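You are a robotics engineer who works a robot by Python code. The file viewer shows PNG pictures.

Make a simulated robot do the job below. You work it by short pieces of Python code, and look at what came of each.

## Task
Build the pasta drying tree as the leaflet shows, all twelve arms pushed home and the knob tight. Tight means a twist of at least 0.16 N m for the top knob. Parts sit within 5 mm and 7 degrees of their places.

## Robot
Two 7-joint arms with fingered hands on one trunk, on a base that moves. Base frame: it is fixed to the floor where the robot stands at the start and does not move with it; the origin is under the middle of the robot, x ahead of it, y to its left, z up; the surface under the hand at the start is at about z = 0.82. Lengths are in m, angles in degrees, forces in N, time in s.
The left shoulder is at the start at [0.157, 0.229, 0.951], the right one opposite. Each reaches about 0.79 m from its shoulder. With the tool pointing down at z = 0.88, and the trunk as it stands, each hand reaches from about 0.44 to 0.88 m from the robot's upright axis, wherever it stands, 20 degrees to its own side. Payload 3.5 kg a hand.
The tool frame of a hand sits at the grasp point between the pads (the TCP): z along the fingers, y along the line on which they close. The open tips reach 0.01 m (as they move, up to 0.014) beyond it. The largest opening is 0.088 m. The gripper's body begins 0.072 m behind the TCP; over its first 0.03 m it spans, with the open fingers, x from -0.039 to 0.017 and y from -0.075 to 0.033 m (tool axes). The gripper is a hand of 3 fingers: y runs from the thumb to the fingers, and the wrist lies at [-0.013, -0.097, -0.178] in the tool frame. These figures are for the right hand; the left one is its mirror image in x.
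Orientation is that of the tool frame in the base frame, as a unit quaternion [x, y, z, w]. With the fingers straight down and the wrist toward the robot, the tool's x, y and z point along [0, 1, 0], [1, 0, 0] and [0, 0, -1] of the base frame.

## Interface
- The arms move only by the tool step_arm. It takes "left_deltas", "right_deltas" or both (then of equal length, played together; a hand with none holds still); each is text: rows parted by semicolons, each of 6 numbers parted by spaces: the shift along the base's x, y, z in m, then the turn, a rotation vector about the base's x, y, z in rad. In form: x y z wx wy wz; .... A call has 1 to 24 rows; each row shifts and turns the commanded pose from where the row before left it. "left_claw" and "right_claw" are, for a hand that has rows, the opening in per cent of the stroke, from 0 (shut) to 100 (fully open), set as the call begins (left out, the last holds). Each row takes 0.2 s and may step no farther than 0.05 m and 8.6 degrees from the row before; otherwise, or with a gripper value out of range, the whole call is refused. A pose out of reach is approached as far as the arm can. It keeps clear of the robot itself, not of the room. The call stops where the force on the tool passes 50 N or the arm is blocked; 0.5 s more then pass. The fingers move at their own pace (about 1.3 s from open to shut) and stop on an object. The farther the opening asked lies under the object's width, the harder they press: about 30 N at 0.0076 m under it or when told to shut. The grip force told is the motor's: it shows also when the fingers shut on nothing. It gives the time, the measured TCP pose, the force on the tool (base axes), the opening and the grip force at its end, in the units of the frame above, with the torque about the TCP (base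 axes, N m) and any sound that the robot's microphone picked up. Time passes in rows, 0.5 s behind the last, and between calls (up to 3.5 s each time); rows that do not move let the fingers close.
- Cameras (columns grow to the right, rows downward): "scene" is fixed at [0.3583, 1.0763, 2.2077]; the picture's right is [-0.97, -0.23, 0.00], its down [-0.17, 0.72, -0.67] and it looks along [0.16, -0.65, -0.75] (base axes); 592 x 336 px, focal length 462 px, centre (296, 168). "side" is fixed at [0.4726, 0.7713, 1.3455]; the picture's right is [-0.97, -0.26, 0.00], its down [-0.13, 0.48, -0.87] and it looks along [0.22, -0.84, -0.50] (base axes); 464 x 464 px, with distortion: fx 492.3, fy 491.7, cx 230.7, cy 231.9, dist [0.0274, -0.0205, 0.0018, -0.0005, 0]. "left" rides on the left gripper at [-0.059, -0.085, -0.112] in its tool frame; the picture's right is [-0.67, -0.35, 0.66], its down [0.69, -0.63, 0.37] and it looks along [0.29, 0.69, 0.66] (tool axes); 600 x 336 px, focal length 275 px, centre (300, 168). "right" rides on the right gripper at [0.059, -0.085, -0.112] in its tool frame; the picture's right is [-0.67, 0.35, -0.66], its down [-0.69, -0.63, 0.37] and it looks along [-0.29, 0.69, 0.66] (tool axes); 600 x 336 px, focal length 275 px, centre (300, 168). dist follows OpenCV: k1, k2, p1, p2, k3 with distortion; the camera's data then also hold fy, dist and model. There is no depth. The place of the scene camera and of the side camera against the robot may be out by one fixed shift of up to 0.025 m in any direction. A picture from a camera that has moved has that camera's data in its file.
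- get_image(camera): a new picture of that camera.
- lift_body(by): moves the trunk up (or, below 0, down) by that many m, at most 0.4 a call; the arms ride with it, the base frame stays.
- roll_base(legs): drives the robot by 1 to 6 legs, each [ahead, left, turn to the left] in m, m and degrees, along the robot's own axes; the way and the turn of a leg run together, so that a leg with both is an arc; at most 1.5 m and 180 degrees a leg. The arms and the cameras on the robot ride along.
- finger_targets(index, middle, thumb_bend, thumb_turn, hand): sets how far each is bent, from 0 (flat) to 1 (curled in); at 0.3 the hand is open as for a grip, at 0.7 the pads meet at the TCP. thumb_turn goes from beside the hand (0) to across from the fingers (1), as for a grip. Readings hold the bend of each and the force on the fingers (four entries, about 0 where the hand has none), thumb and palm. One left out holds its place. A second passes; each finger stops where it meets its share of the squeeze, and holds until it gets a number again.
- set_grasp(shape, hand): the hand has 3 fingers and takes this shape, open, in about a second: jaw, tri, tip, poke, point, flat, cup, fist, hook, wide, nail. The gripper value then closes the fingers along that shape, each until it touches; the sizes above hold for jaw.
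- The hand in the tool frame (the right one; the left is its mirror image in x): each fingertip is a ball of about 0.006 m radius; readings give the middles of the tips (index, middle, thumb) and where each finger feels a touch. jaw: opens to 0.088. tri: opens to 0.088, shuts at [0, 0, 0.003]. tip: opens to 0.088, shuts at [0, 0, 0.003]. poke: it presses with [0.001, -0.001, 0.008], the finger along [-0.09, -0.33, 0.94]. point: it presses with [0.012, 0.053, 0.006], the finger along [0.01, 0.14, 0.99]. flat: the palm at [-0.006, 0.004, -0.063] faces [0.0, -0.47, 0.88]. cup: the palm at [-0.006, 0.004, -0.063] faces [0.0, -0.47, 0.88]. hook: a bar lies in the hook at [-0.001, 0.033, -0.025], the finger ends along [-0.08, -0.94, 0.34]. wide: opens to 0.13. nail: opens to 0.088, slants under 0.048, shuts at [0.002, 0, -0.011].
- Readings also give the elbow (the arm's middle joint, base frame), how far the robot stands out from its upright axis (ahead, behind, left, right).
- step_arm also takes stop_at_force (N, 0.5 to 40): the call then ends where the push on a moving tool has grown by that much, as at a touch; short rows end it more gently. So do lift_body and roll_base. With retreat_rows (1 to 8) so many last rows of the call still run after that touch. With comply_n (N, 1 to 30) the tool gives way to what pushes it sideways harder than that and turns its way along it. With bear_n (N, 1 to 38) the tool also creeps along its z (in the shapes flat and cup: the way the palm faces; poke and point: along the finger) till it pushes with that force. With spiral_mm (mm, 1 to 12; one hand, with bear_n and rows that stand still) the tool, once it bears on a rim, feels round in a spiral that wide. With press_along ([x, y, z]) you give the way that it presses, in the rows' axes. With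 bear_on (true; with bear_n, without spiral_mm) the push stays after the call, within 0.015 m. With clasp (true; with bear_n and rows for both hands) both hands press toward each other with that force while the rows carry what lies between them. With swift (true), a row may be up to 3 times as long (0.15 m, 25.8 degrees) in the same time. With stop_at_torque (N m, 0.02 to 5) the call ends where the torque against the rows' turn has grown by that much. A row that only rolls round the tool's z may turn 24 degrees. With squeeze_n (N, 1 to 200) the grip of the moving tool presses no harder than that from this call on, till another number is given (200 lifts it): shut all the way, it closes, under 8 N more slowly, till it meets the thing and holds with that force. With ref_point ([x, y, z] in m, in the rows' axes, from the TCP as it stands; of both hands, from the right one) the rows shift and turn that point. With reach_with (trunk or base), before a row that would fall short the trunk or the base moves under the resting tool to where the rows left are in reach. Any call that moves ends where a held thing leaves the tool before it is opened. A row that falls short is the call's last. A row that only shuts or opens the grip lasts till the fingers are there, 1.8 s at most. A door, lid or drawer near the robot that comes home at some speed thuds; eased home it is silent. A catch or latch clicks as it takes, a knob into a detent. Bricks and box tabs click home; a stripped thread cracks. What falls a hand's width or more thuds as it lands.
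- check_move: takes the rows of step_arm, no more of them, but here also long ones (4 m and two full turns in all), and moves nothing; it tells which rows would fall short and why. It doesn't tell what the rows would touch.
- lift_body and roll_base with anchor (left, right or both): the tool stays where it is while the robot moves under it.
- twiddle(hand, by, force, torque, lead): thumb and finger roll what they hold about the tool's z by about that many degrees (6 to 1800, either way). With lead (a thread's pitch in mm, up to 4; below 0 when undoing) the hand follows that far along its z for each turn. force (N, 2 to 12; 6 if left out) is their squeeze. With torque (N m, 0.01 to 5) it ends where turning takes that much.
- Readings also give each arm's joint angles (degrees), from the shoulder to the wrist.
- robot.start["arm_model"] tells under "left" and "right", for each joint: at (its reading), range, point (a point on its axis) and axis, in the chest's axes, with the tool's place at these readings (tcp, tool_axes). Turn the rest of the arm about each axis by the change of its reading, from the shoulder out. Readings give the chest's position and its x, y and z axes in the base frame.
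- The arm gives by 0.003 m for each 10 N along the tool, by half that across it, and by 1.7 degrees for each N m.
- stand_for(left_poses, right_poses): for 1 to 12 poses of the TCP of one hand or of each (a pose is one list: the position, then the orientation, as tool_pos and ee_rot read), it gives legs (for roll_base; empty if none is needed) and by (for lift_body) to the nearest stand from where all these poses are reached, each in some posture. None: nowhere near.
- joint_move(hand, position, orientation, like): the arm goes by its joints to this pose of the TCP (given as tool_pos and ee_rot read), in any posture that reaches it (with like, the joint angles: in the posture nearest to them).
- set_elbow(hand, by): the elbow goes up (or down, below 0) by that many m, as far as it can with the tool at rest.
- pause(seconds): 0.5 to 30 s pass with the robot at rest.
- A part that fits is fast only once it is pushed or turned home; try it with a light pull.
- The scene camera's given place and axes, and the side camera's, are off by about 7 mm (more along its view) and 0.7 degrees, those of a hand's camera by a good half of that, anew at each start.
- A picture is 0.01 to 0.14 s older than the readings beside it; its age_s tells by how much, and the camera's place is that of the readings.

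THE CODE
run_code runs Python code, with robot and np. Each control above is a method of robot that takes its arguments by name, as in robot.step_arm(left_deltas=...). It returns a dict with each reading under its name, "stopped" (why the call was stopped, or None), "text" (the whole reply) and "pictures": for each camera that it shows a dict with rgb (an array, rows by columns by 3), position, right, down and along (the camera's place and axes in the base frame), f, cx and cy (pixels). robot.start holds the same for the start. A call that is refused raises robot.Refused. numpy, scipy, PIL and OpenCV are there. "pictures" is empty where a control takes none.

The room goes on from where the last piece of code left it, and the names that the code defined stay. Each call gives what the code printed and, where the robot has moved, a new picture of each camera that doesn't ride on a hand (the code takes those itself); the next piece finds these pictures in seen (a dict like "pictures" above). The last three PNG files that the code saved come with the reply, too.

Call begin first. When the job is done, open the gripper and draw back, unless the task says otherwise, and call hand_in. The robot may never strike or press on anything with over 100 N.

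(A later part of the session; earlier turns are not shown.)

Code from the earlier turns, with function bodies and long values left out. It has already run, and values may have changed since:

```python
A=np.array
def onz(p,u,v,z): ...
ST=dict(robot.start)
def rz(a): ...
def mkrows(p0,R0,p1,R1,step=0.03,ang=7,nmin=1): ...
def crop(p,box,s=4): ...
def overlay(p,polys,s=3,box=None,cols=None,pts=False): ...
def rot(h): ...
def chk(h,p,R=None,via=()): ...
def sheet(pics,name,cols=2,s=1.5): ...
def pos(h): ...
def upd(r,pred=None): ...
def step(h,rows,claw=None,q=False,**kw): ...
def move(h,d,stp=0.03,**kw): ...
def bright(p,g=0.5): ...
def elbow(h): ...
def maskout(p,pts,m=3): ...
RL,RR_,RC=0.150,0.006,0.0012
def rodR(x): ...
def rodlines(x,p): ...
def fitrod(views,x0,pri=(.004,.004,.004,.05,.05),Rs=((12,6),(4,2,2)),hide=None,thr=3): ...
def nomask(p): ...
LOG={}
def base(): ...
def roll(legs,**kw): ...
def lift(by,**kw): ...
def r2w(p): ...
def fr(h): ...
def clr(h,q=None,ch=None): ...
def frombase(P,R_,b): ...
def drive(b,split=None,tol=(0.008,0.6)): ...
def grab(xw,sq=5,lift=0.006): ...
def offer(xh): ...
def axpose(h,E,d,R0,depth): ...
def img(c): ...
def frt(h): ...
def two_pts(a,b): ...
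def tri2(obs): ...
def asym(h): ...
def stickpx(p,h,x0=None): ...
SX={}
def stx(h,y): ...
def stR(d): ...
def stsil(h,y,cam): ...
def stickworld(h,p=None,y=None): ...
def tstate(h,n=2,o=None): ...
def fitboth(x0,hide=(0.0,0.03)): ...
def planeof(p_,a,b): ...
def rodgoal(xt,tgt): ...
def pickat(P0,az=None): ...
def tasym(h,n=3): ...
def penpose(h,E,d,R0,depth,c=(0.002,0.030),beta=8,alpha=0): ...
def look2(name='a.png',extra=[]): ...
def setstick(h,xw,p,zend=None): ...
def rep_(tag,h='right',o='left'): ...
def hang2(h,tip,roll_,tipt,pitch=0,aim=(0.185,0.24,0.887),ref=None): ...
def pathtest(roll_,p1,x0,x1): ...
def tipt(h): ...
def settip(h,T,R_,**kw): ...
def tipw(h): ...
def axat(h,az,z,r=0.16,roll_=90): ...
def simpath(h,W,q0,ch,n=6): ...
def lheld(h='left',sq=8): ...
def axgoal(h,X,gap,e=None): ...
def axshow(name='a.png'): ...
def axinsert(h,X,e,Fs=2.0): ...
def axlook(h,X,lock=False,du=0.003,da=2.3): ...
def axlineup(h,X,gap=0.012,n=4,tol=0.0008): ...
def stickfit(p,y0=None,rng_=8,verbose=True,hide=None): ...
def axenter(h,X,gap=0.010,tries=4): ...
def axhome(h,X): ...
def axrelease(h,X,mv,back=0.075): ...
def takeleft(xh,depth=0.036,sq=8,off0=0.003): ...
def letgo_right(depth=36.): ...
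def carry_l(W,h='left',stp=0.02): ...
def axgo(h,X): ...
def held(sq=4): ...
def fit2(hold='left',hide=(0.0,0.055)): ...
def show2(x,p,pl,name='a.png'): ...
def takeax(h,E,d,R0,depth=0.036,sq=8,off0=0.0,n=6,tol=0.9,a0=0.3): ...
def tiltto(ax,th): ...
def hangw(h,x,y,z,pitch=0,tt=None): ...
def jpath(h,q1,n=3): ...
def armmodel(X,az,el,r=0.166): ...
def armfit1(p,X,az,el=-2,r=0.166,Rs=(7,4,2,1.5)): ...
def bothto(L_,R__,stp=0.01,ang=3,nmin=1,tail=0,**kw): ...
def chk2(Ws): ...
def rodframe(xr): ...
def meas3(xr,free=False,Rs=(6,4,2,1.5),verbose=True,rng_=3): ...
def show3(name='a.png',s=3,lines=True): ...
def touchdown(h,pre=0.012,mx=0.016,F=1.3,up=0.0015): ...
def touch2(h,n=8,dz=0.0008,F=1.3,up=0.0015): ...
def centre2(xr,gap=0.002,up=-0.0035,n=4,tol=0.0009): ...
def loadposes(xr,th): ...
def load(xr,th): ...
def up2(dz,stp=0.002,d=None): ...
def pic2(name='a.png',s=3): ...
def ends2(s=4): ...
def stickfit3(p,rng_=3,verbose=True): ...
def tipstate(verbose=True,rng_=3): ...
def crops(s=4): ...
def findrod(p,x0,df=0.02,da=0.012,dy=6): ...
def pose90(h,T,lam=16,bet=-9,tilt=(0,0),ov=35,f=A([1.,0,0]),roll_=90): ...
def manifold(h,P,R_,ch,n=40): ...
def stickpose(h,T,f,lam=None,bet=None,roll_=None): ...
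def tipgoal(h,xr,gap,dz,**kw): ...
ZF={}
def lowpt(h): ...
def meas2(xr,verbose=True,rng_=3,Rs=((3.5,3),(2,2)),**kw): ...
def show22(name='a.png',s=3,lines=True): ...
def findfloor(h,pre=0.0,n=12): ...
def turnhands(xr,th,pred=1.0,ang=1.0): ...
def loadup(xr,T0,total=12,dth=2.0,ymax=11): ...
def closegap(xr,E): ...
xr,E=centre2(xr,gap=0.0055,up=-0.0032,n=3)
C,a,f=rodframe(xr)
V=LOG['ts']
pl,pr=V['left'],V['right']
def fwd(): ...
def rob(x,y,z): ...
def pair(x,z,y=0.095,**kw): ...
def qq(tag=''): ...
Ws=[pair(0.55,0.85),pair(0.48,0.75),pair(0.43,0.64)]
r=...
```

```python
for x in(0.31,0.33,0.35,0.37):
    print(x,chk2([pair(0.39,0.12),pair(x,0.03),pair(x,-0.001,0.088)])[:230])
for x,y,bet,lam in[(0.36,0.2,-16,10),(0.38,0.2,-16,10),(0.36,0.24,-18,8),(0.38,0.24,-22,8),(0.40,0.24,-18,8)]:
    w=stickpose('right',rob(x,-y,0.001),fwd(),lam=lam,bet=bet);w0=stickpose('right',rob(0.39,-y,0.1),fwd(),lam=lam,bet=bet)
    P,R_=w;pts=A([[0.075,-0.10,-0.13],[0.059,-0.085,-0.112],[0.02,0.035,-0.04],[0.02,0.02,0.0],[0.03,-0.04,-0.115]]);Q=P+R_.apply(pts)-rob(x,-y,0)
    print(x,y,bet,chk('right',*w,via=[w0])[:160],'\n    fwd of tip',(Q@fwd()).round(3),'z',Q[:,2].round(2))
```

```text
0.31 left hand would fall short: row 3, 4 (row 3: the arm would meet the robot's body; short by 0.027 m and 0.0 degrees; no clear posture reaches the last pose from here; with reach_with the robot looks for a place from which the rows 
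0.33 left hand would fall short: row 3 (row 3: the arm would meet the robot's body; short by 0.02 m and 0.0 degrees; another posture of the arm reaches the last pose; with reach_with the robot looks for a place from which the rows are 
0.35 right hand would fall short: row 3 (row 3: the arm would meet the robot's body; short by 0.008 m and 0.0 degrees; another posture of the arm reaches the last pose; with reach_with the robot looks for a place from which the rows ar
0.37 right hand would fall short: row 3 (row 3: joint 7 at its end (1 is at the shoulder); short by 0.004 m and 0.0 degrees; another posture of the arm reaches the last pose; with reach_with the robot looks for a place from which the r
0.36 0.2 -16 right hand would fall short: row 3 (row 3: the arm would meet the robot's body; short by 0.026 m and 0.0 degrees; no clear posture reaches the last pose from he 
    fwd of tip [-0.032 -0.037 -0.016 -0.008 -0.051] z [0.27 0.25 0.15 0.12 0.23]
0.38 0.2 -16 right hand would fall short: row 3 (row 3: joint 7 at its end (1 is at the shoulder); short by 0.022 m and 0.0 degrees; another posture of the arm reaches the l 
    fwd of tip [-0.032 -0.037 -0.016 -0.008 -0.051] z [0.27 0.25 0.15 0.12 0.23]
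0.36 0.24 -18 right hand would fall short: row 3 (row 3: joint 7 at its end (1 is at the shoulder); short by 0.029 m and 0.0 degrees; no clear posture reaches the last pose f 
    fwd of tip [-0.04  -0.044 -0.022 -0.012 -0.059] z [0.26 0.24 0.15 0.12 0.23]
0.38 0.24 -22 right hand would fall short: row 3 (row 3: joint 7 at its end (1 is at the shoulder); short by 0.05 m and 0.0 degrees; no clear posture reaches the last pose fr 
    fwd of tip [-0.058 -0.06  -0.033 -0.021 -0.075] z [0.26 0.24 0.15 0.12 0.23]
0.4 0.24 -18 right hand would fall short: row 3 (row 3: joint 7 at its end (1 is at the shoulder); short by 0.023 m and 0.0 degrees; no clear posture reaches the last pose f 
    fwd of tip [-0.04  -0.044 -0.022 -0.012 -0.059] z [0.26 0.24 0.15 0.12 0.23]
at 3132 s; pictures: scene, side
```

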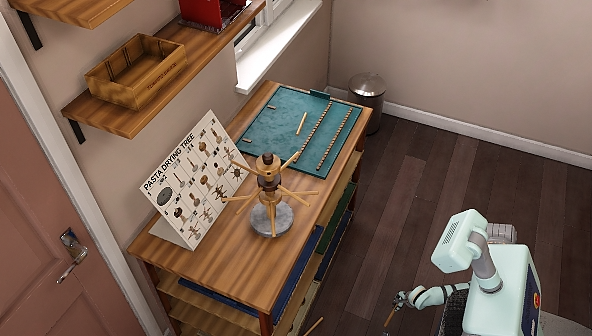

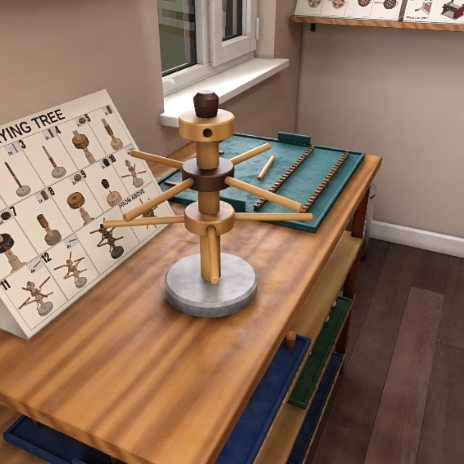

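```python
import re
for w in(pair(0.40,0.14),pair(0.37,0.06,lam=24,bet=-5,roll_=70)): r=bothto(*w,stp=0.015,ang=3);qq()
tipstate()
def short(t):
    if 'every row' in t: return 'ok'
    m=re.findall(r'short by ([0-9.]+) m',t);return ('B' if 'body' in t else '')+('J'+''.join(re.findall(r'joint ([0-9, ]+) at',t)[:1]) if 'joint' in t else '')+'%.0f'%(1000*max(map(float,m)) if m else 0).__round__()+('l' if 'left hand' in t else '')+('r' if 'right hand' in t else '')
for roll_ in(75,65):
  for bet in(-8,-3,2):
    print(roll_,bet,[(x,lam,short(chk2([pair(x,0.02,0.088,lam=lam,bet=bet,roll_=roll_),pair(x,-0.003,0.088,lam=lam,bet=bet,roll_=roll_)]))) for x in(0.34,0.36,0.38) for lam in(20,27)])
```

```text
[ 18  10 -33  87  -2 -85 148] [ 14   8 -29  87  -8 -77 145] elbows [0.12 0.27 0.57] trunk [0.0, 0.455]
 [ 24  12 -40  64  -6 -61 149] [ 21  11 -35  65 -14 -54 148] elbows [0.16 0.28 0.56] trunk [0.0, 0.455]
  tilts [-1.6 -1.3] [ 1.2 -0.4] span 185.5 yaw 2.1 roll -0.8 mid [0.1018 0.2438 0.0608] ff [8.4, 5.6, 8.6] [8.8, 10.2, 9.3] []
75 -8 [(0.34, 20, 'B9l'), (0.34, 27, 'ok'), (0.36, 20, 'ok'), (0.36, 27, 'ok'), (0.38, 20, 'J74l'), (0.38, 27, 'ok')]
75 -3 [(0.34, 20, 'ok'), (0.34, 27, 'ok'), (0.36, 20, 'ok'), (0.36, 27, 'ok'), (0.38, 20, '5l'), (0.38, 27, 'ok')]
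75 2 [(0.34, 20, 'ok'), (0.34, 27, 'ok'), (0.36, 20, '4l'), (0.36, 27, 'ok'), (0.38, 20, '10l'), (0.38, 27, '5l')]
65 -8 [(0.34, 20, 'B9l'), (0.34, 27, 'B9l'), (0.36, 20, 'J74l'), (0.36, 27, 'ok'), (0.38, 20, 'J76l'), (0.38, 27, 'ok')]
65 -3 [(0.34, 20, 'ok'), (0.34, 27, 'ok'), (0.36, 20, 'ok'), (0.36, 27, 'ok'), (0.38, 20, 'ok'), (0.38, 27, 'ok')]
65 2 [(0.34, 20, 'ok'), (0.34, 27, 'ok'), (0.36, 20, 'ok'), (0.36, 27, 'ok'), (0.38, 20, '5l'), (0.38, 27, 'ok')]
at 3136 s; pictures: scene, side
```

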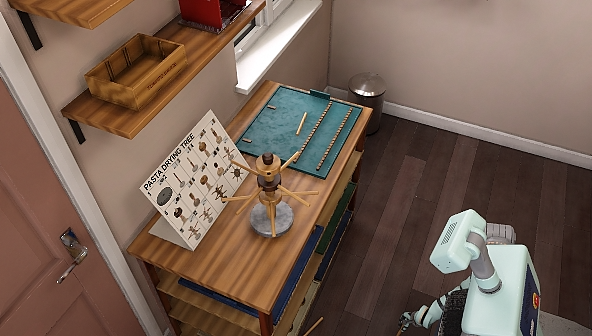

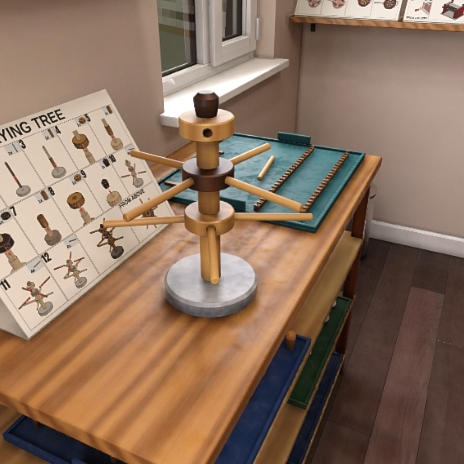

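```python
HP=A([[0.059,-0.085,-0.112],[0.007,0.012,0.0],[0.008,0.026,-0.03],[0.008,0.025,-0.06],[0.0,-0.04,-0.115]]);HR=A([0.03,0.008,0.01,0.014,0.045])
def front(w,T,f=None,h='right'):
    f=fwd() if f is None else f;Q=w[0]+w[1].apply(HP*([-1,1,1] if h=='left' else 1));return ((Q-T)@f+HR).round(3)
for roll_ in(70,50):
  for bet in(-12,-17):
    o=[]
    for x,y in((0.37,0.08),(0.39,0.08),(0.41,0.08),(0.39,0.15)):
      for lam in(22,30):
        w=stickpose('right',rob(x,-y,0.001),fwd(),lam=lam,bet=bet,roll_=roll_);w0=stickpose('right',rob(x,-y,0.03),fwd(),lam=lam,bet=bet,roll_=roll_);o.append((x,y,lam,short(chk('right',*w,via=[w0]))))
    print(roll_,bet,o,front(w,rob(x,-y,0.001)))
```

```text
70 -12 [(0.37, 0.08, 22, 'B16r'), (0.37, 0.08, 30, 'J76r'), (0.39, 0.08, 22, 'J710r'), (0.39, 0.08, 30, 'J77r'), (0.41, 0.08, 22, 'J710r'), (0.41, 0.08, 30, 'J79r'), (0.39, 0.15, 22, 'ok'), (0.39, 0.15, 30, 'ok')] [ 0.003 -0.002  0.002  0.001 -0.014]
70 -17 [(0.37, 0.08, 22, 'B15r'), (0.37, 0.08, 30, 'B28r'), (0.39, 0.08, 22, 'B6r'), (0.39, 0.08, 30, 'J726r'), (0.41, 0.08, 22, 'J732r'), (0.41, 0.08, 30, 'J725r'), (0.39, 0.15, 22, 'J714r'), (0.39, 0.15, 30, 'J716r')] [-0.017 -0.011 -0.009 -0.013 -0.032]
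50 -12 [(0.37, 0.08, 22, 'B6r'), (0.37, 0.08, 30, 'J73r'), (0.39, 0.08, 22, 'B22r'), (0.39, 0.08, 30, 'J727r'), (0.41, 0.08, 22, 'J719r'), (0.41, 0.08, 30, 'J73r'), (0.39, 0.15, 22, 'J715r'), (0.39, 0.15, 30, 'J729r')] [-0.032 -0.001  0.006  0.005 -0.026]
50 -17 [(0.37, 0.08, 22, 'B20r'), (0.37, 0.08, 30, 'B12r'), (0.39, 0.08, 22, 'B10r'), (0.39, 0.08, 30, 'J78r'), (0.41, 0.08, 22, 'J77r'), (0.41, 0.08, 30, 'J79r'), (0.39, 0.15, 22, 'J76r'), (0.39, 0.15, 30, 'J714r')] [-0.05  -0.01  -0.005 -0.009 -0.043]
at 3136 s; pictures: scene, side
```

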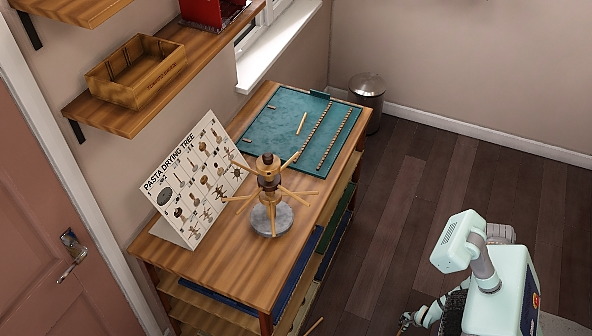

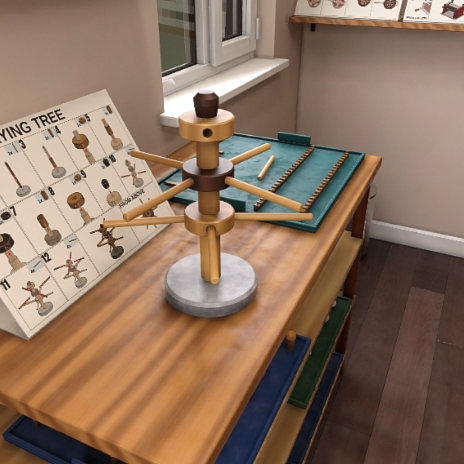

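```python
print(ST['stands out'])
ps=img('scene');b=base()
for z in(1.1,1.2,1.3): print(z,(onz(ps,436,262,z)-np.r_[b[:2],0]).round(2))
w=(stickpose('left',rob(0.35,0.16,0.10),fwd(),lam=22,bet=-4,roll_=70),stickpose('right',rob(0.39,-0.15,0.06),fwd(),lam=25,bet=-12,roll_=70))
print(chk2([w]));bothto(*w,stp=0.012);qq();print(ST['stands out'])
drive((-0.03,0.288,0),tol=(0.01,0.6));tipstate()
V=LOG['ts'];sheet([bright(V['left'],0.7),bright(V['right'],0.7)],'a.png',cols=2,s=1.6)
```

```text
[0.387, 0.252, 0.354, 0.35]
1.1 [0.35 0.1  1.1 ]
1.2 [0.36 0.17 1.2 ]
1.3 [0.37 0.24 1.3 ]
every row is in reach
 [ 14  22 -36  84   0 -70 145] [ 19  18 -35  66 -18 -48 151] elbows [0.1  0.33 0.58] trunk [0.0, 0.455]
[0.391, 0.252, 0.408, 0.384]
base [-0.031  0.293  0.1  ]  []
  tilts [-2.8 -2.4] [-0.9 -2.1] span 312.7 yaw 6.2 roll 8.1 mid [0.3365 0.2925 0.0811] ff [6.3, 5.1, 7.9] [7.9, 9.0, 8.7] []
at 3140 s; pictures: scene, side, a.png
```

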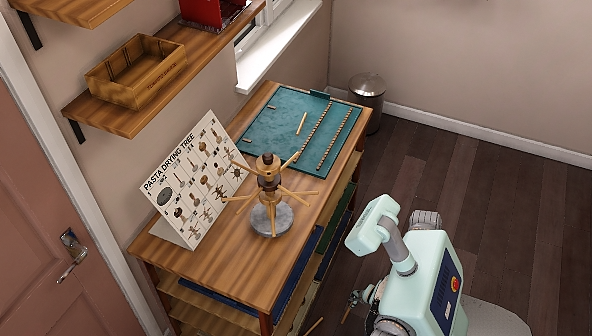

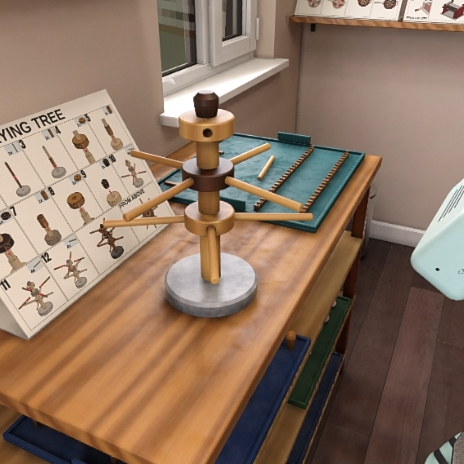

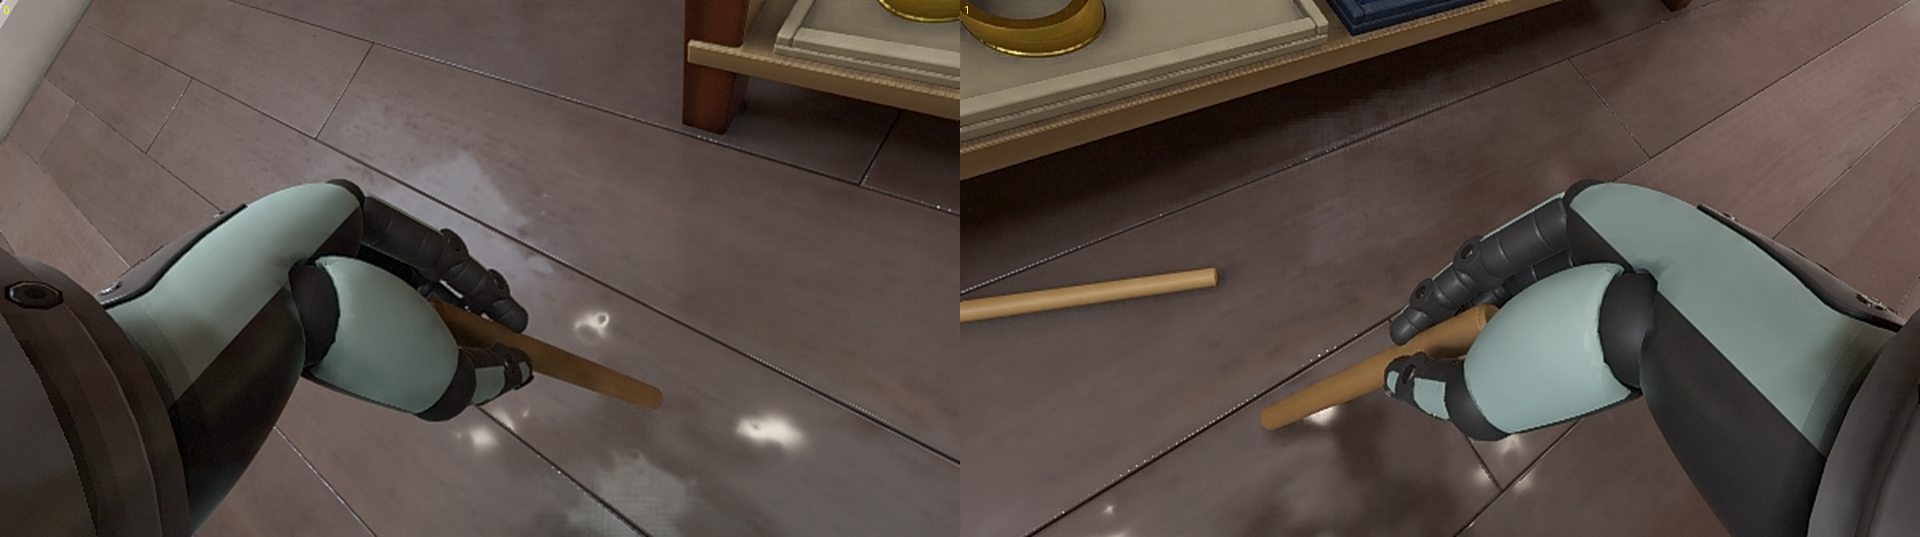

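```python
pl,pr=V['left'],V['right'];ps=img('side');pc=img('scene')
print('leg foot',onz(pl,684/1.6,124/1.6,0).round(3),onz(pl,725/1.6,134/1.6,0).round(3),'right leg',onz(pr,(1690-960)/1.6,3/1.6,0).round(3))
for z in(0.10,0.11,0.12,0.13): print(z,onz(pl,688/1.6,42/1.6,z).round(3),onz(pl,958/1.6,102/1.6,z).round(3),onz(pr,2/1.6,155/1.6,z).round(3),onz(pr,(1400-960)/1.6,45/1.6,z).round(3))
print('head',tri2([(pc,(346,243)),(ps,(412,265))]).round(3))
x6=two_pts([0.456,0.129,0.006],[0.507,0.269,0.006]);x6=fitrod([nomask(pr)],findrod(nomask(pr),x6),pri=(.004,.004,1e-6,.04,1e-6),Rs=((4,3),(2,2)));print(x6[:3],np.degrees(x6[3]))
sheet([crop(pc,(320,180,440,300),6),crop(ps,(344,160,464,320),5)],'a.png',s=1)
```

```text
leg foot [0.525 0.531 0.   ] [0.526 0.499 0.   ] right leg [ 0.526 -0.537  0.   ]
0.1 [0.521 0.528 0.1  ] [0.517 0.395 0.1  ] [0.515 0.19  0.1  ] [ 0.506 -0.031  0.1  ]
0.11 [0.513 0.525 0.11 ] [0.51  0.397 0.11 ] [0.506 0.187 0.11 ] [ 0.498 -0.023  0.11 ]
0.12 [0.506 0.521 0.12 ] [0.502 0.398 0.12 ] [0.498 0.184 0.12 ] [ 0.489 -0.015  0.12 ]
0.13 [0.498 0.517 0.13 ] [0.495 0.4   0.13 ] [0.489 0.181 0.13 ] [ 0.481 -0.007  0.13 ]
head [0.34  0.339 1.032]
[0.4563 0.1282 0.006 ] 69.66562037488991
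at 3140 s; pictures: a.png
```

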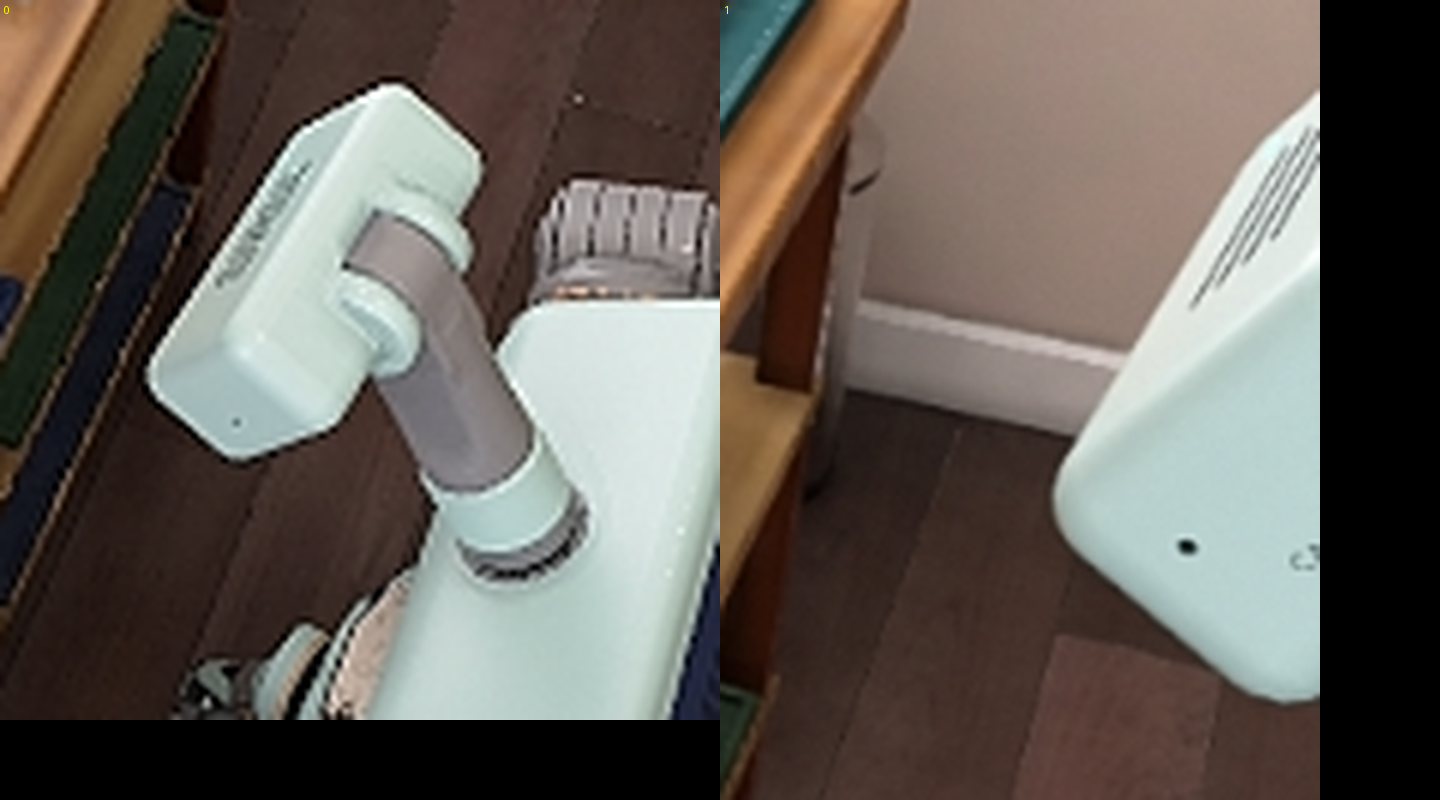

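```python
PK=dict(lam=25,bet=-11,roll_=70)
w=(stickpose('left',rob(0.385,0.15,0.04),fwd(),**PK),stickpose('right',rob(0.35,-0.16,0.10),fwd(),lam=22,bet=-4,roll_=70))
print(chk2([w]));bothto(*w,stp=0.012);qq()
print(short(chk('left',*stickpose('left',rob(0.385,0.15,0.001),fwd(),**PK))),short(chk('left',*stickpose('left',rob(0.35,0.162,0.001),fwd(),lam=25,bet=-5,roll_=70),via=[stickpose('left',rob(0.385,0.15,0.001),fwd(),**PK)])))
drive((-0.03,0.01,0),tol=(0.015,0.6));drive((0.06,0.01,0),tol=(0.008,0.6));tipstate();qq()
pl=LOG['ts']['left'];x6=fitrod([nomask(pl)],findrod(nomask(pl),x6),pri=(.004,.004,1e-6,.04,1e-6),Rs=((4,3),(2,2)));print(x6[:3],np.degrees(x6[3]))
overlay(bright(pl,0.7),rodlines(x6,pl)+rodlines(stickworld('left',pl),pl),3,cols=['red']).save('a.png')
```

```text
every row is in reach
 [ 23  15 -37  57 -19 -48 154] [ 11  18 -31  84  -7 -65 142] elbows [0.15 0.29 0.56] trunk [0.0, 0.455]
ok ok
base [-0.028  0.003 -0.1  ]  []
base [ 0.06   0.012 -0.1  ]  []
  tilts [-4.2 -3.4] [-1.2 -1.6] span 318.0 yaw -6.6 roll -11.0 mid [0.4266 0.0084 0.0711] ff [10.5, 9.7, 8.1] [5.8, 8.1, 8.5] []
 [ 22  15 -37  57 -20 -48 155] [ 11  18 -31  84  -7 -65 142] elbows [0.15 0.29 0.56] trunk [0.0, 0.455]
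[0.4573 0.1273 0.006 ] 69.6468407677818
at 3146 s; pictures: scene, side, a.png
```

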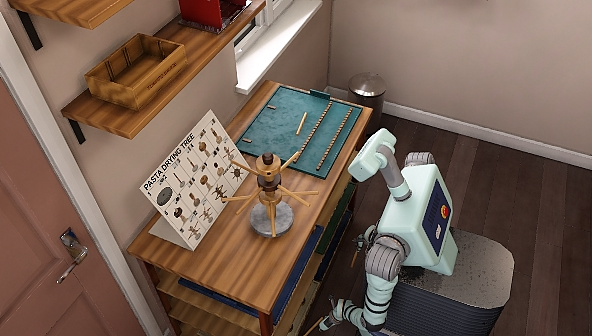

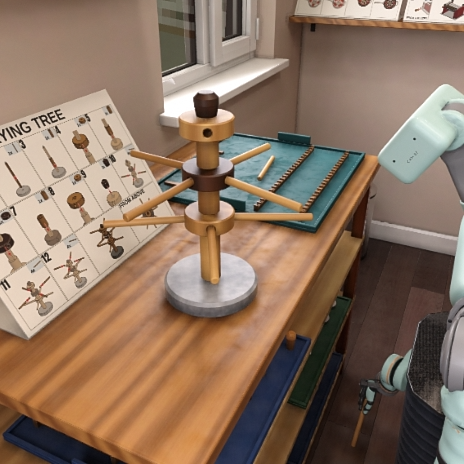

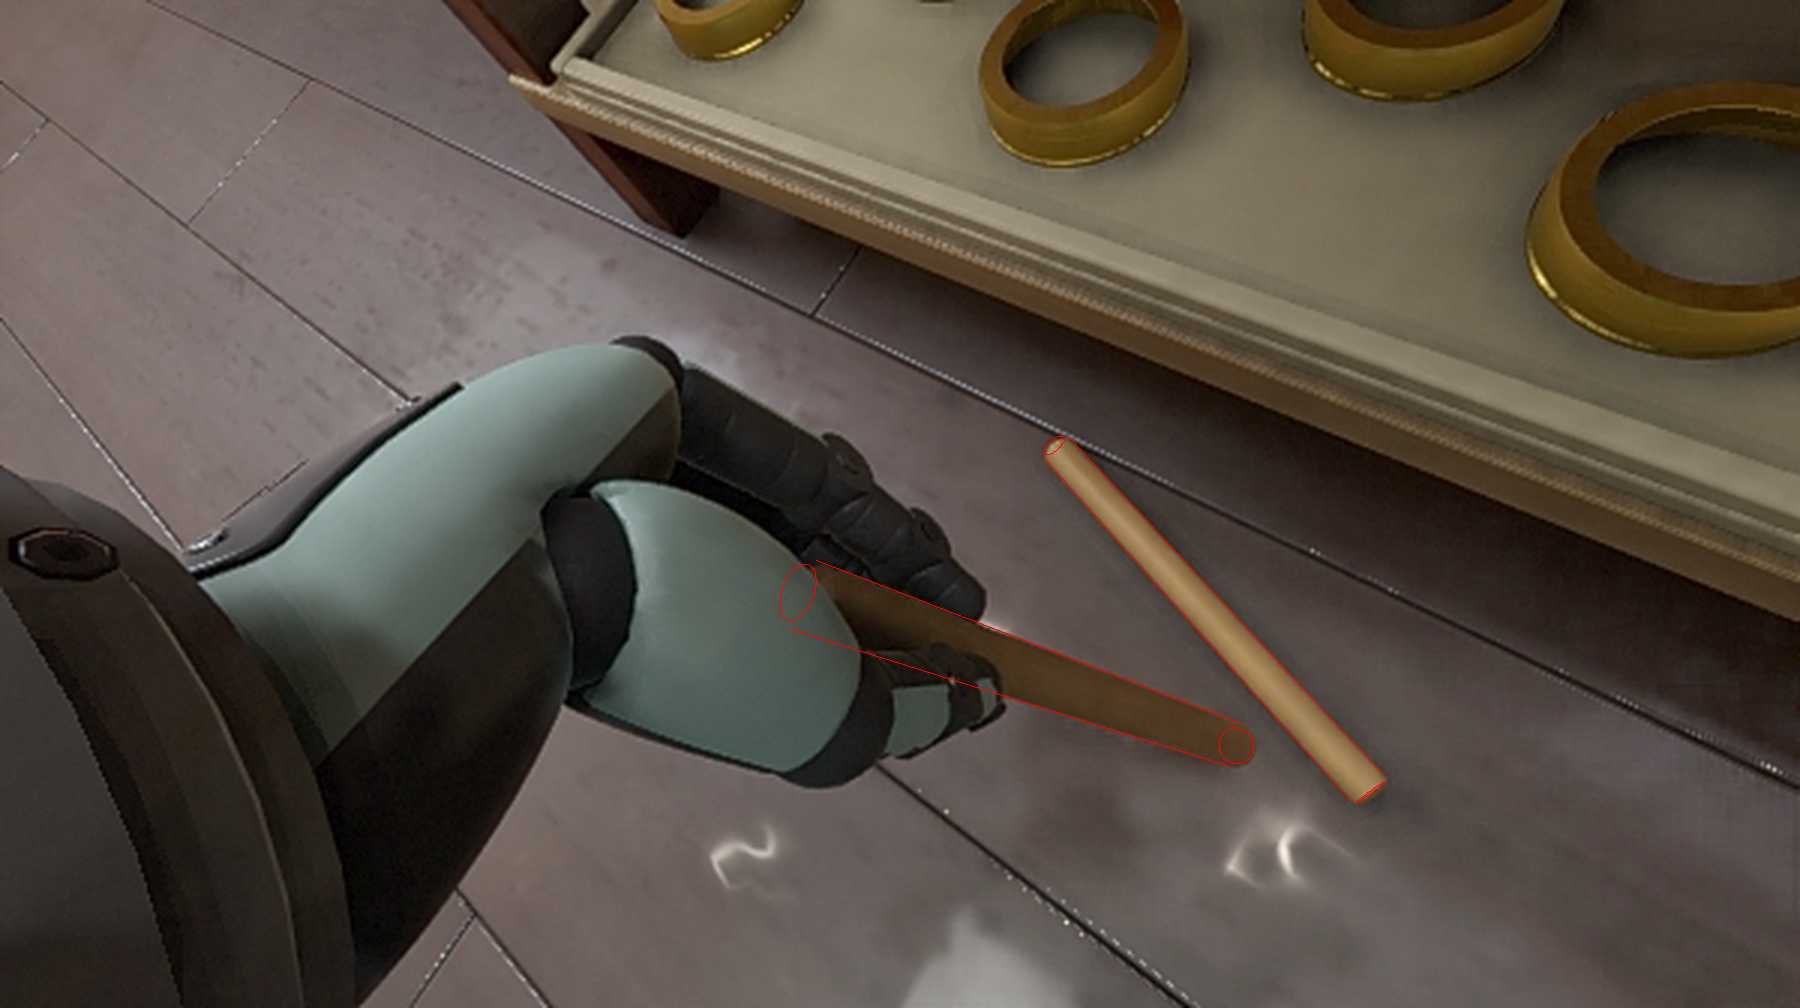

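```python
import time, inspect
T=tipstate();qq();print(base())
V=LOG['ts']
sheet([overlay(bright(V[h],0.7),rodlines(x6,V[h]),2,cols=['red']) for h in V],'a.png',cols=1,s=1)
```

```text
tilts [-4.2 -3.3] [-1.2 -1.6] span 318.0 yaw -6.6 roll -11.0 mid [0.4266 0.0085 0.0711] ff [10.5, 9.7, 8.1] [5.8, 8.1, 8.5] []
 [ 22  15 -37  57 -20 -48 155] [ 11  18 -31  84  -7 -65 142] elbows [0.15 0.29 0.56] trunk [0.0, 0.455]
[ 0.0596  0.0118 -0.1   ]
at 3146 s; pictures: a.png
```

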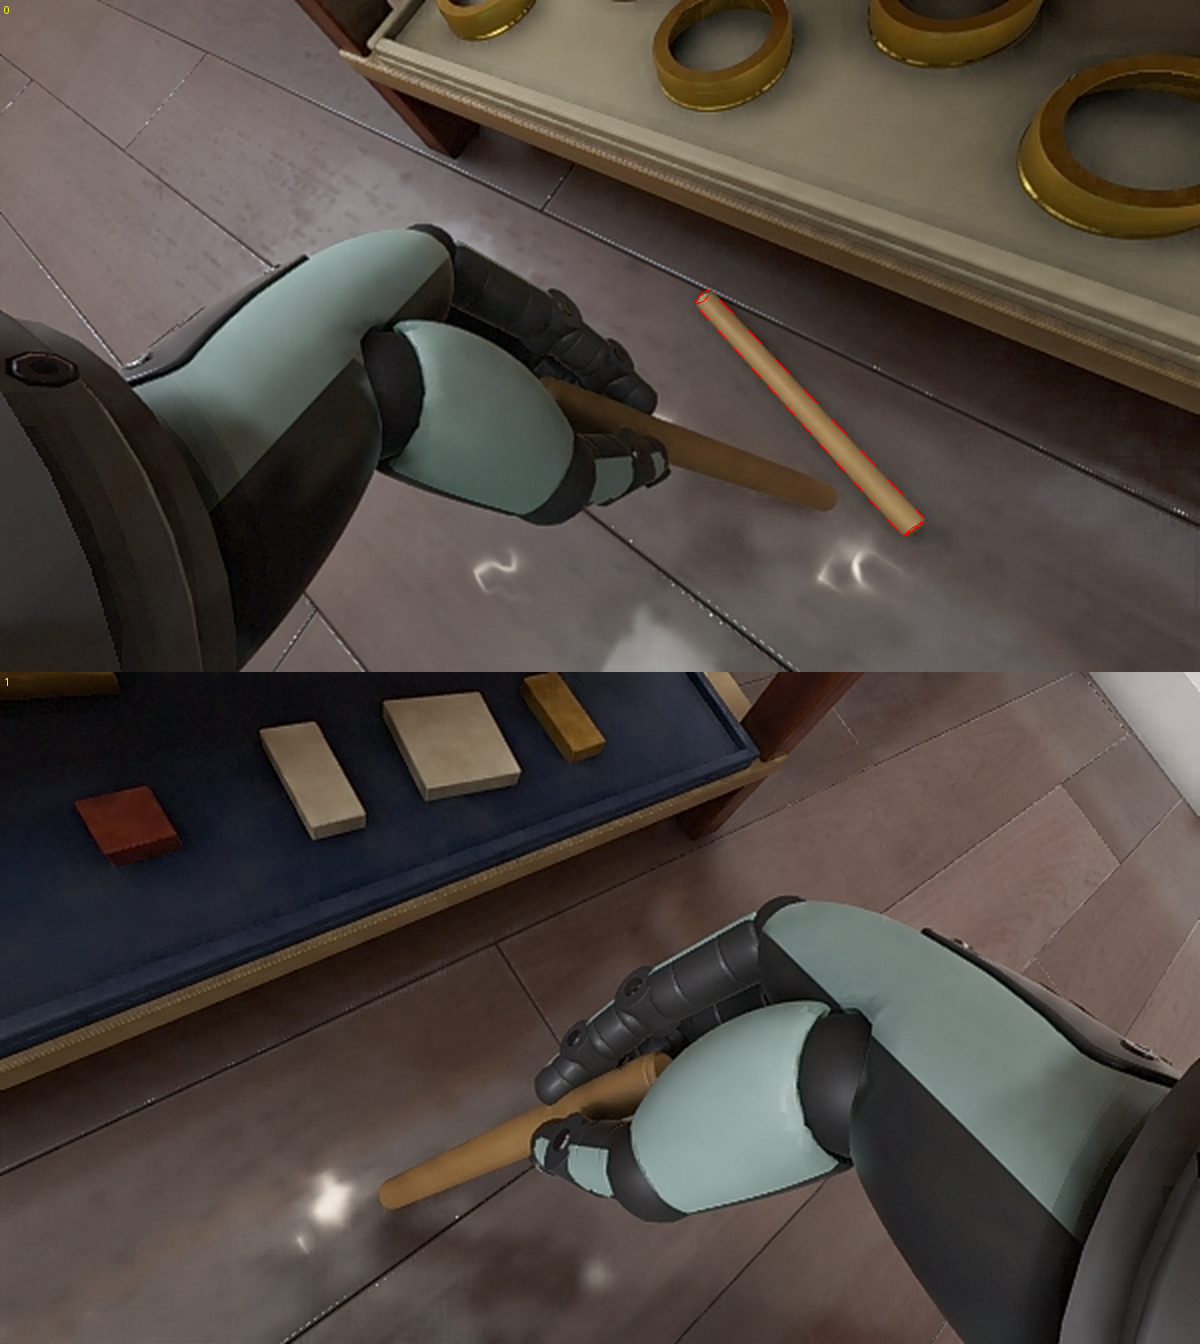

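```python
ZF['left']=-0.0004;ZF['right']=-0.0007
roll([[0.041,0,0]]);qq()
def rodnow(x0,h='left',df=0.02,da=0.012,dy=6,verbose=True):
    p=img(h);stickfit3(p,verbose=False);xs=stickworld(h,p);x0=A(x0,float).copy();x0[2]=ZF[h]+0.006;x0[4]=0
    pm=maskout(nomask(p),np.concatenate(rodlines(xs,p)),1)
    x=fitrod([pm],findrod(pm,x0,df=df,da=da,dy=dy),pri=(.004,.004,1e-6,.04,1e-6),Rs=((3.5,3),(2,2)))
    C,a,f=rodframe(x);T=xs[:3]+rodR(xs).apply([RL,0,0]);LOG['rn']=(p,x,xs)
    if verbose: print('rod centre',C.round(4),'az %.1f'%np.degrees(x[3]),'tip',T.round(4),'rel: along %.1f behind %.1f'%((T-C)@a*1000,(T-C)@f*1000),'tilt',SX[h][:2].round(1))
    return x
def shown(name='a.png'):
    p,x,xs=LOG['rn'];overlay(bright(p,0.7),rodlines(x,p)+rodlines(xs,p),2,cols=['red']).save(name)
x6=rodnow(x6);shown()
```

```text
base [0.097 0.012 0.   ]  []
 [ 22  15 -37  57 -20 -48 155] [ 11  18 -31  84  -7 -65 142] elbows [0.15 0.29 0.56] trunk [0.0, 0.455]
rod centre [0.4842 0.1982 0.0056] az 69.8 tip [0.4872 0.1639 0.041 ] rel: along -31.1 behind 14.6 tilt [-4.3 -3.4]
at 3147 s; pictures: scene, side, a.png
```

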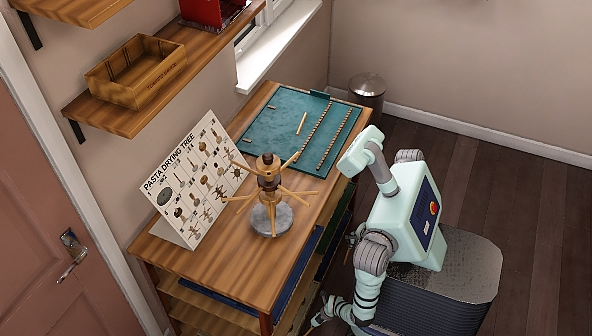

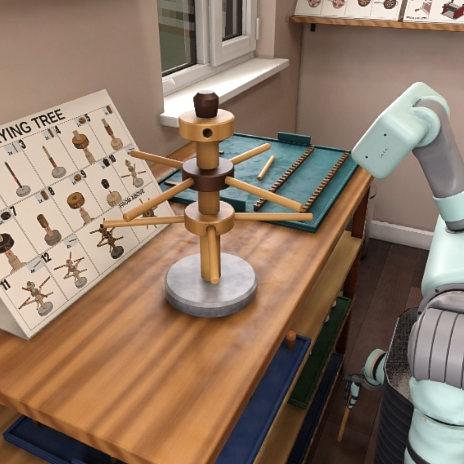

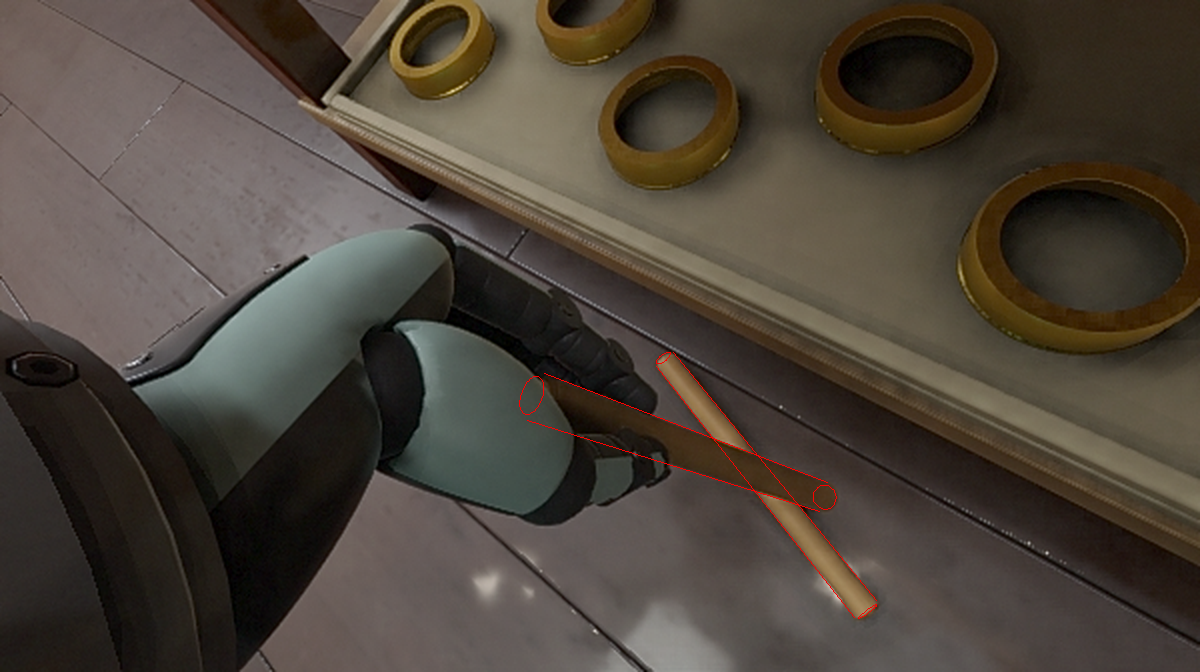

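```python
C,a,f=rodframe(x6)
Tg=C-a*0.026+f*0.017;Tg[2]=0.0042
d=Tg-tipw('left');print(d.round(4))
print(chk('left',pos('left')+d,rot('left')))
move('left',[d[0],d[1],0],stp=0.003,stop_at_force=3,q=True)
move('left',[0,0,d[2]+0.008],stp=0.005,stop_at_force=3)
x6=rodnow(x6)
d=Tg-tipw('left');print(d.round(4));move('left',d,stp=0.002,stop_at_force=2)
x6=rodnow(x6);shown();qq()
```

```text
[ 0.004   0.004  -0.0368]
every row is in reach
left t=3150 pos [0.4649 0.2175 0.1158] ypr [ 64.8  16.  -17. ] F [-1.1  0.1 -0.1] T [ 0.05  0.02 -0.02] open 0.0028 grip 9.4 q [28, 10, -34, 40, -31, -37, 160] | stops so far: 1
rod centre [0.4847 0.1974 0.0056] az 69.8 tip [0.4904 0.1677 0.0116] rel: along -25.9 behind 15.6 tilt [-4.4 -3.5]
[ 0.0008  0.0002 -0.0074]
left t=3151 pos [0.4657 0.2173 0.1084] ypr [ 64.8  16.  -17.1] F [-0.5  0.   0.2] T [-0.01 -0.02  0.  ] open 0.0010 grip 8.5 q [31, 9, -35, 33, -34, -35, 165] | stops so far: 1
rod centre [0.484  0.1981 0.0056] az 69.9 tip [0.4904 0.1676 0.004 ] rel: along -26.5 behind 16.5 tilt [-3.9 -3.7]
 [ 31   9 -36  34 -35 -35 165] [ 11  18 -31  84  -7 -65 142] elbows [0.19 0.25 0.56] trunk [0.0, 0.455]
at 3151 s; pictures: scene, side, a.png
```

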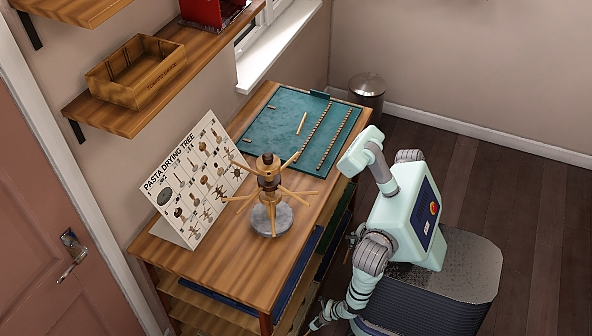

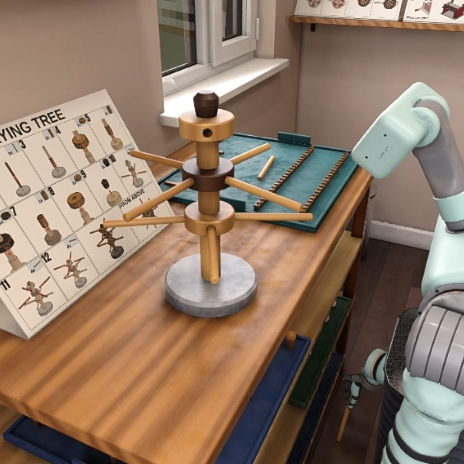

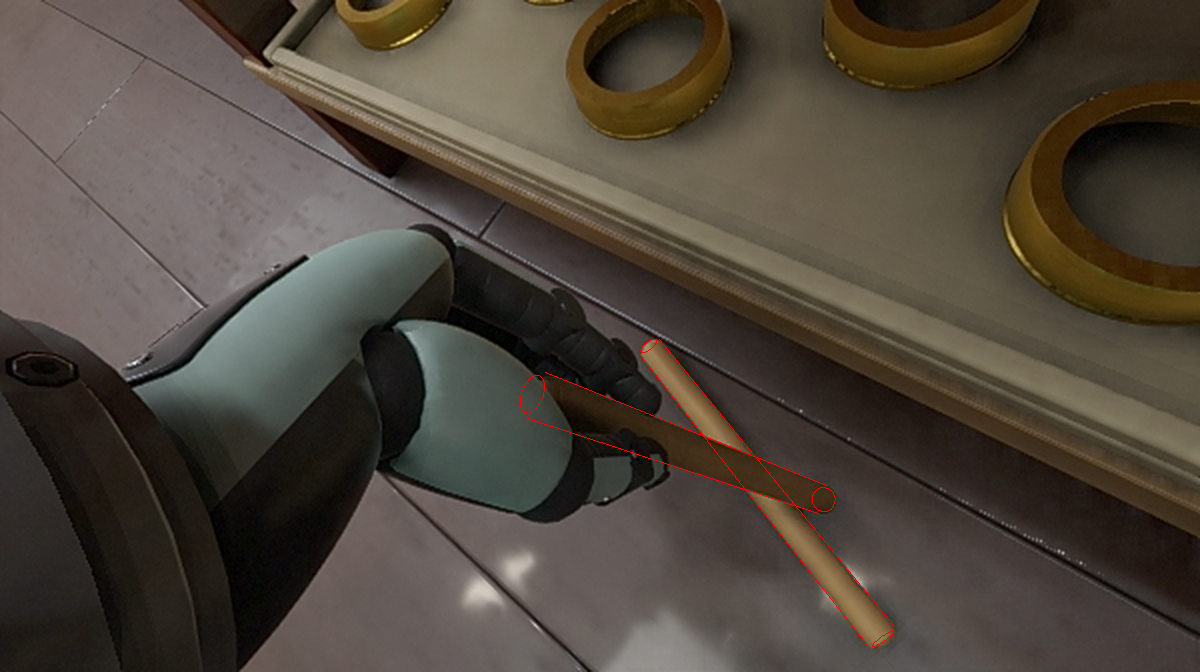

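```python
C,a,f=rodframe(x6);T1=tipw('left')-f*0.03+a*0.003;T1[2]=0.0042
for bet,lam,ro in((-11,25,70),(-8,25,70),(-6,25,70),(-5,24,72)):
    w=stickpose('left',T1,fwd(),lam=lam,bet=bet,roll_=ro);print(bet,short(chk('left',*w)))
```

```text
-11 ok
-8 ok
-6 ok
-5 ok
at 3151 s; pictures: scene, side
```

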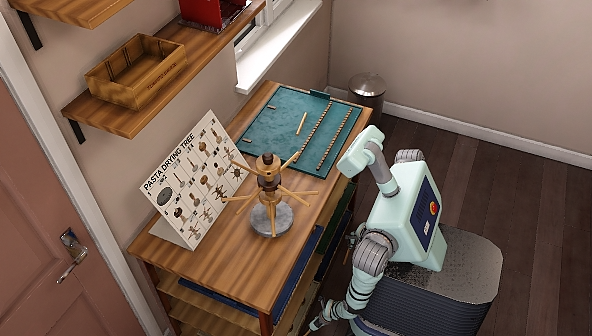

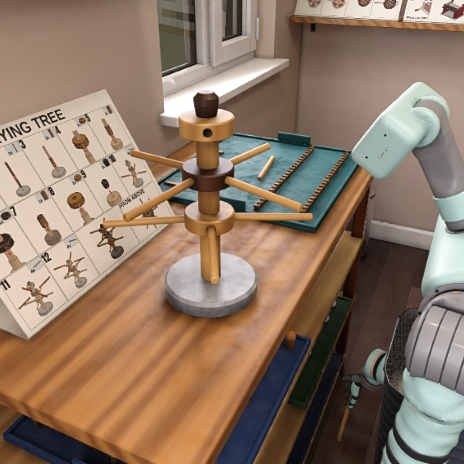

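```python
T0_=tipw('left')
def tipto(T,stp=0.0015,**kw):
    w=stickpose('left',T,fwd(),**kw);return step('left',mkrows(pos('left'),rot('left'),*w,stp,0.6),stop_at_force=3,q=True)
def shiftx(x,d): x=A(x,float).copy();x[:3]+=d;return x
tipto(0.5*(T0_+T1),lam=25,bet=-9,roll_=70)
x6=rodnow(shiftx(x6,-f*0.013));shown();qq()
```

```text
rod centre [0.4659 0.2042 0.0056] az 69.8 tip [0.4739 0.1743 0.0035] rel: along -25.4 behind 17.8 tilt [-2.3 -3.8]
 [ 29  10 -34  38 -28 -38 157] [ 11  18 -31  84  -7 -65 142] elbows [0.18 0.26 0.56] trunk [0.0, 0.455]
at 3153 s; pictures: scene, side, a.png
```

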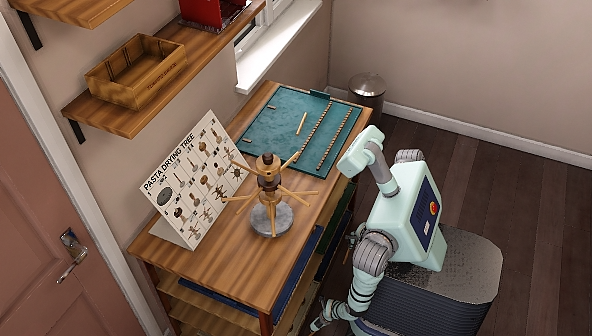

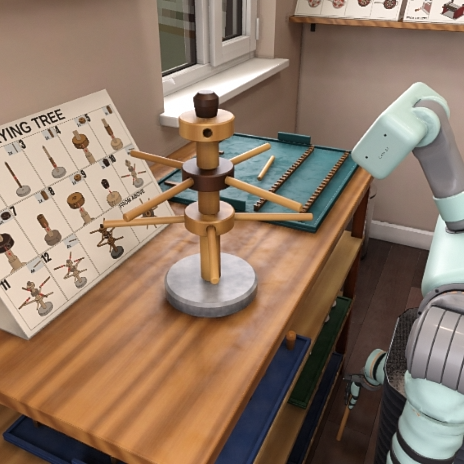

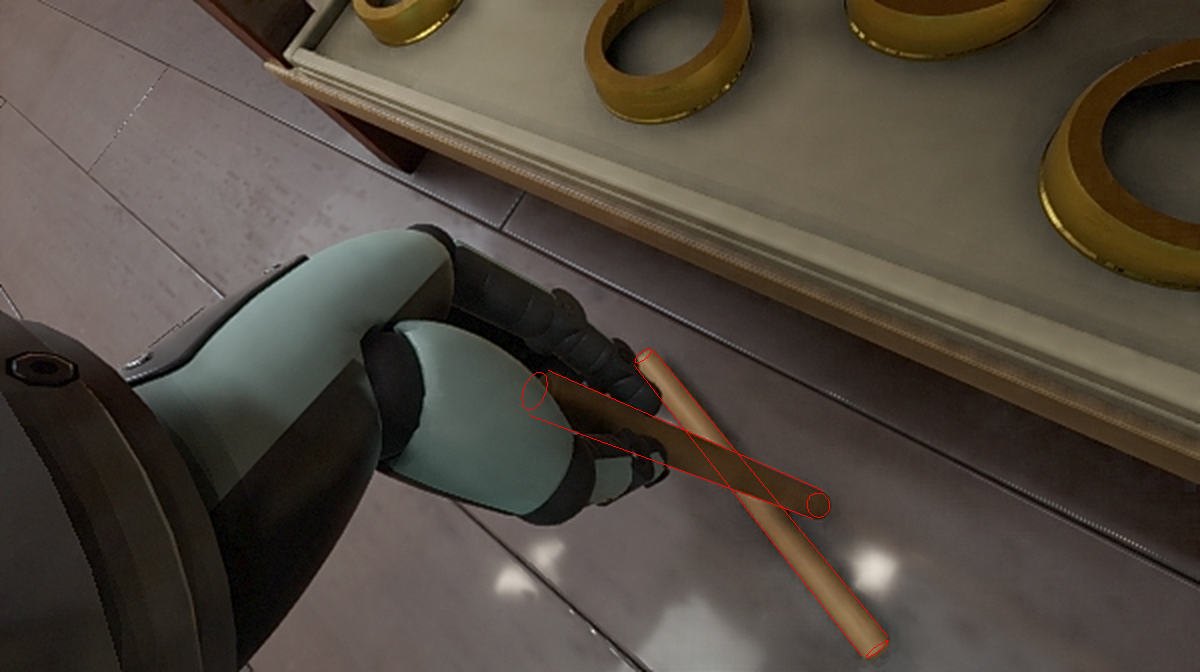

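```python
upd(robot.pause(seconds=2));x6=rodnow(x6);x6=rodnow(x6)
p,x,xs=LOG['rn'];sheet([crop(bright(p,0.7),(250,160,460,336),4),overlay(bright(p,0.7),rodlines(x,p)+rodlines(xs,p),4,box=(250,160,460,336),cols=['red'])],'a.png',s=1);print(ST['left_finger forces'])
```

```text
rod centre [0.4659 0.2041 0.0056] az 70.0 tip [0.4748 0.1742 0.0036] rel: along -25.0 behind 18.6 tilt [-2.6 -3.7]
rod centre [0.4659 0.2041 0.0056] az 70.0 tip [0.4748 0.1743 0.0036] rel: along -25.0 behind 18.5 tilt [-2.6 -3.7]
[8.2, 4.3, 0.0, 0.1, 8.0, 0.1]
at 3155 s; pictures: scene, side, a.png
```

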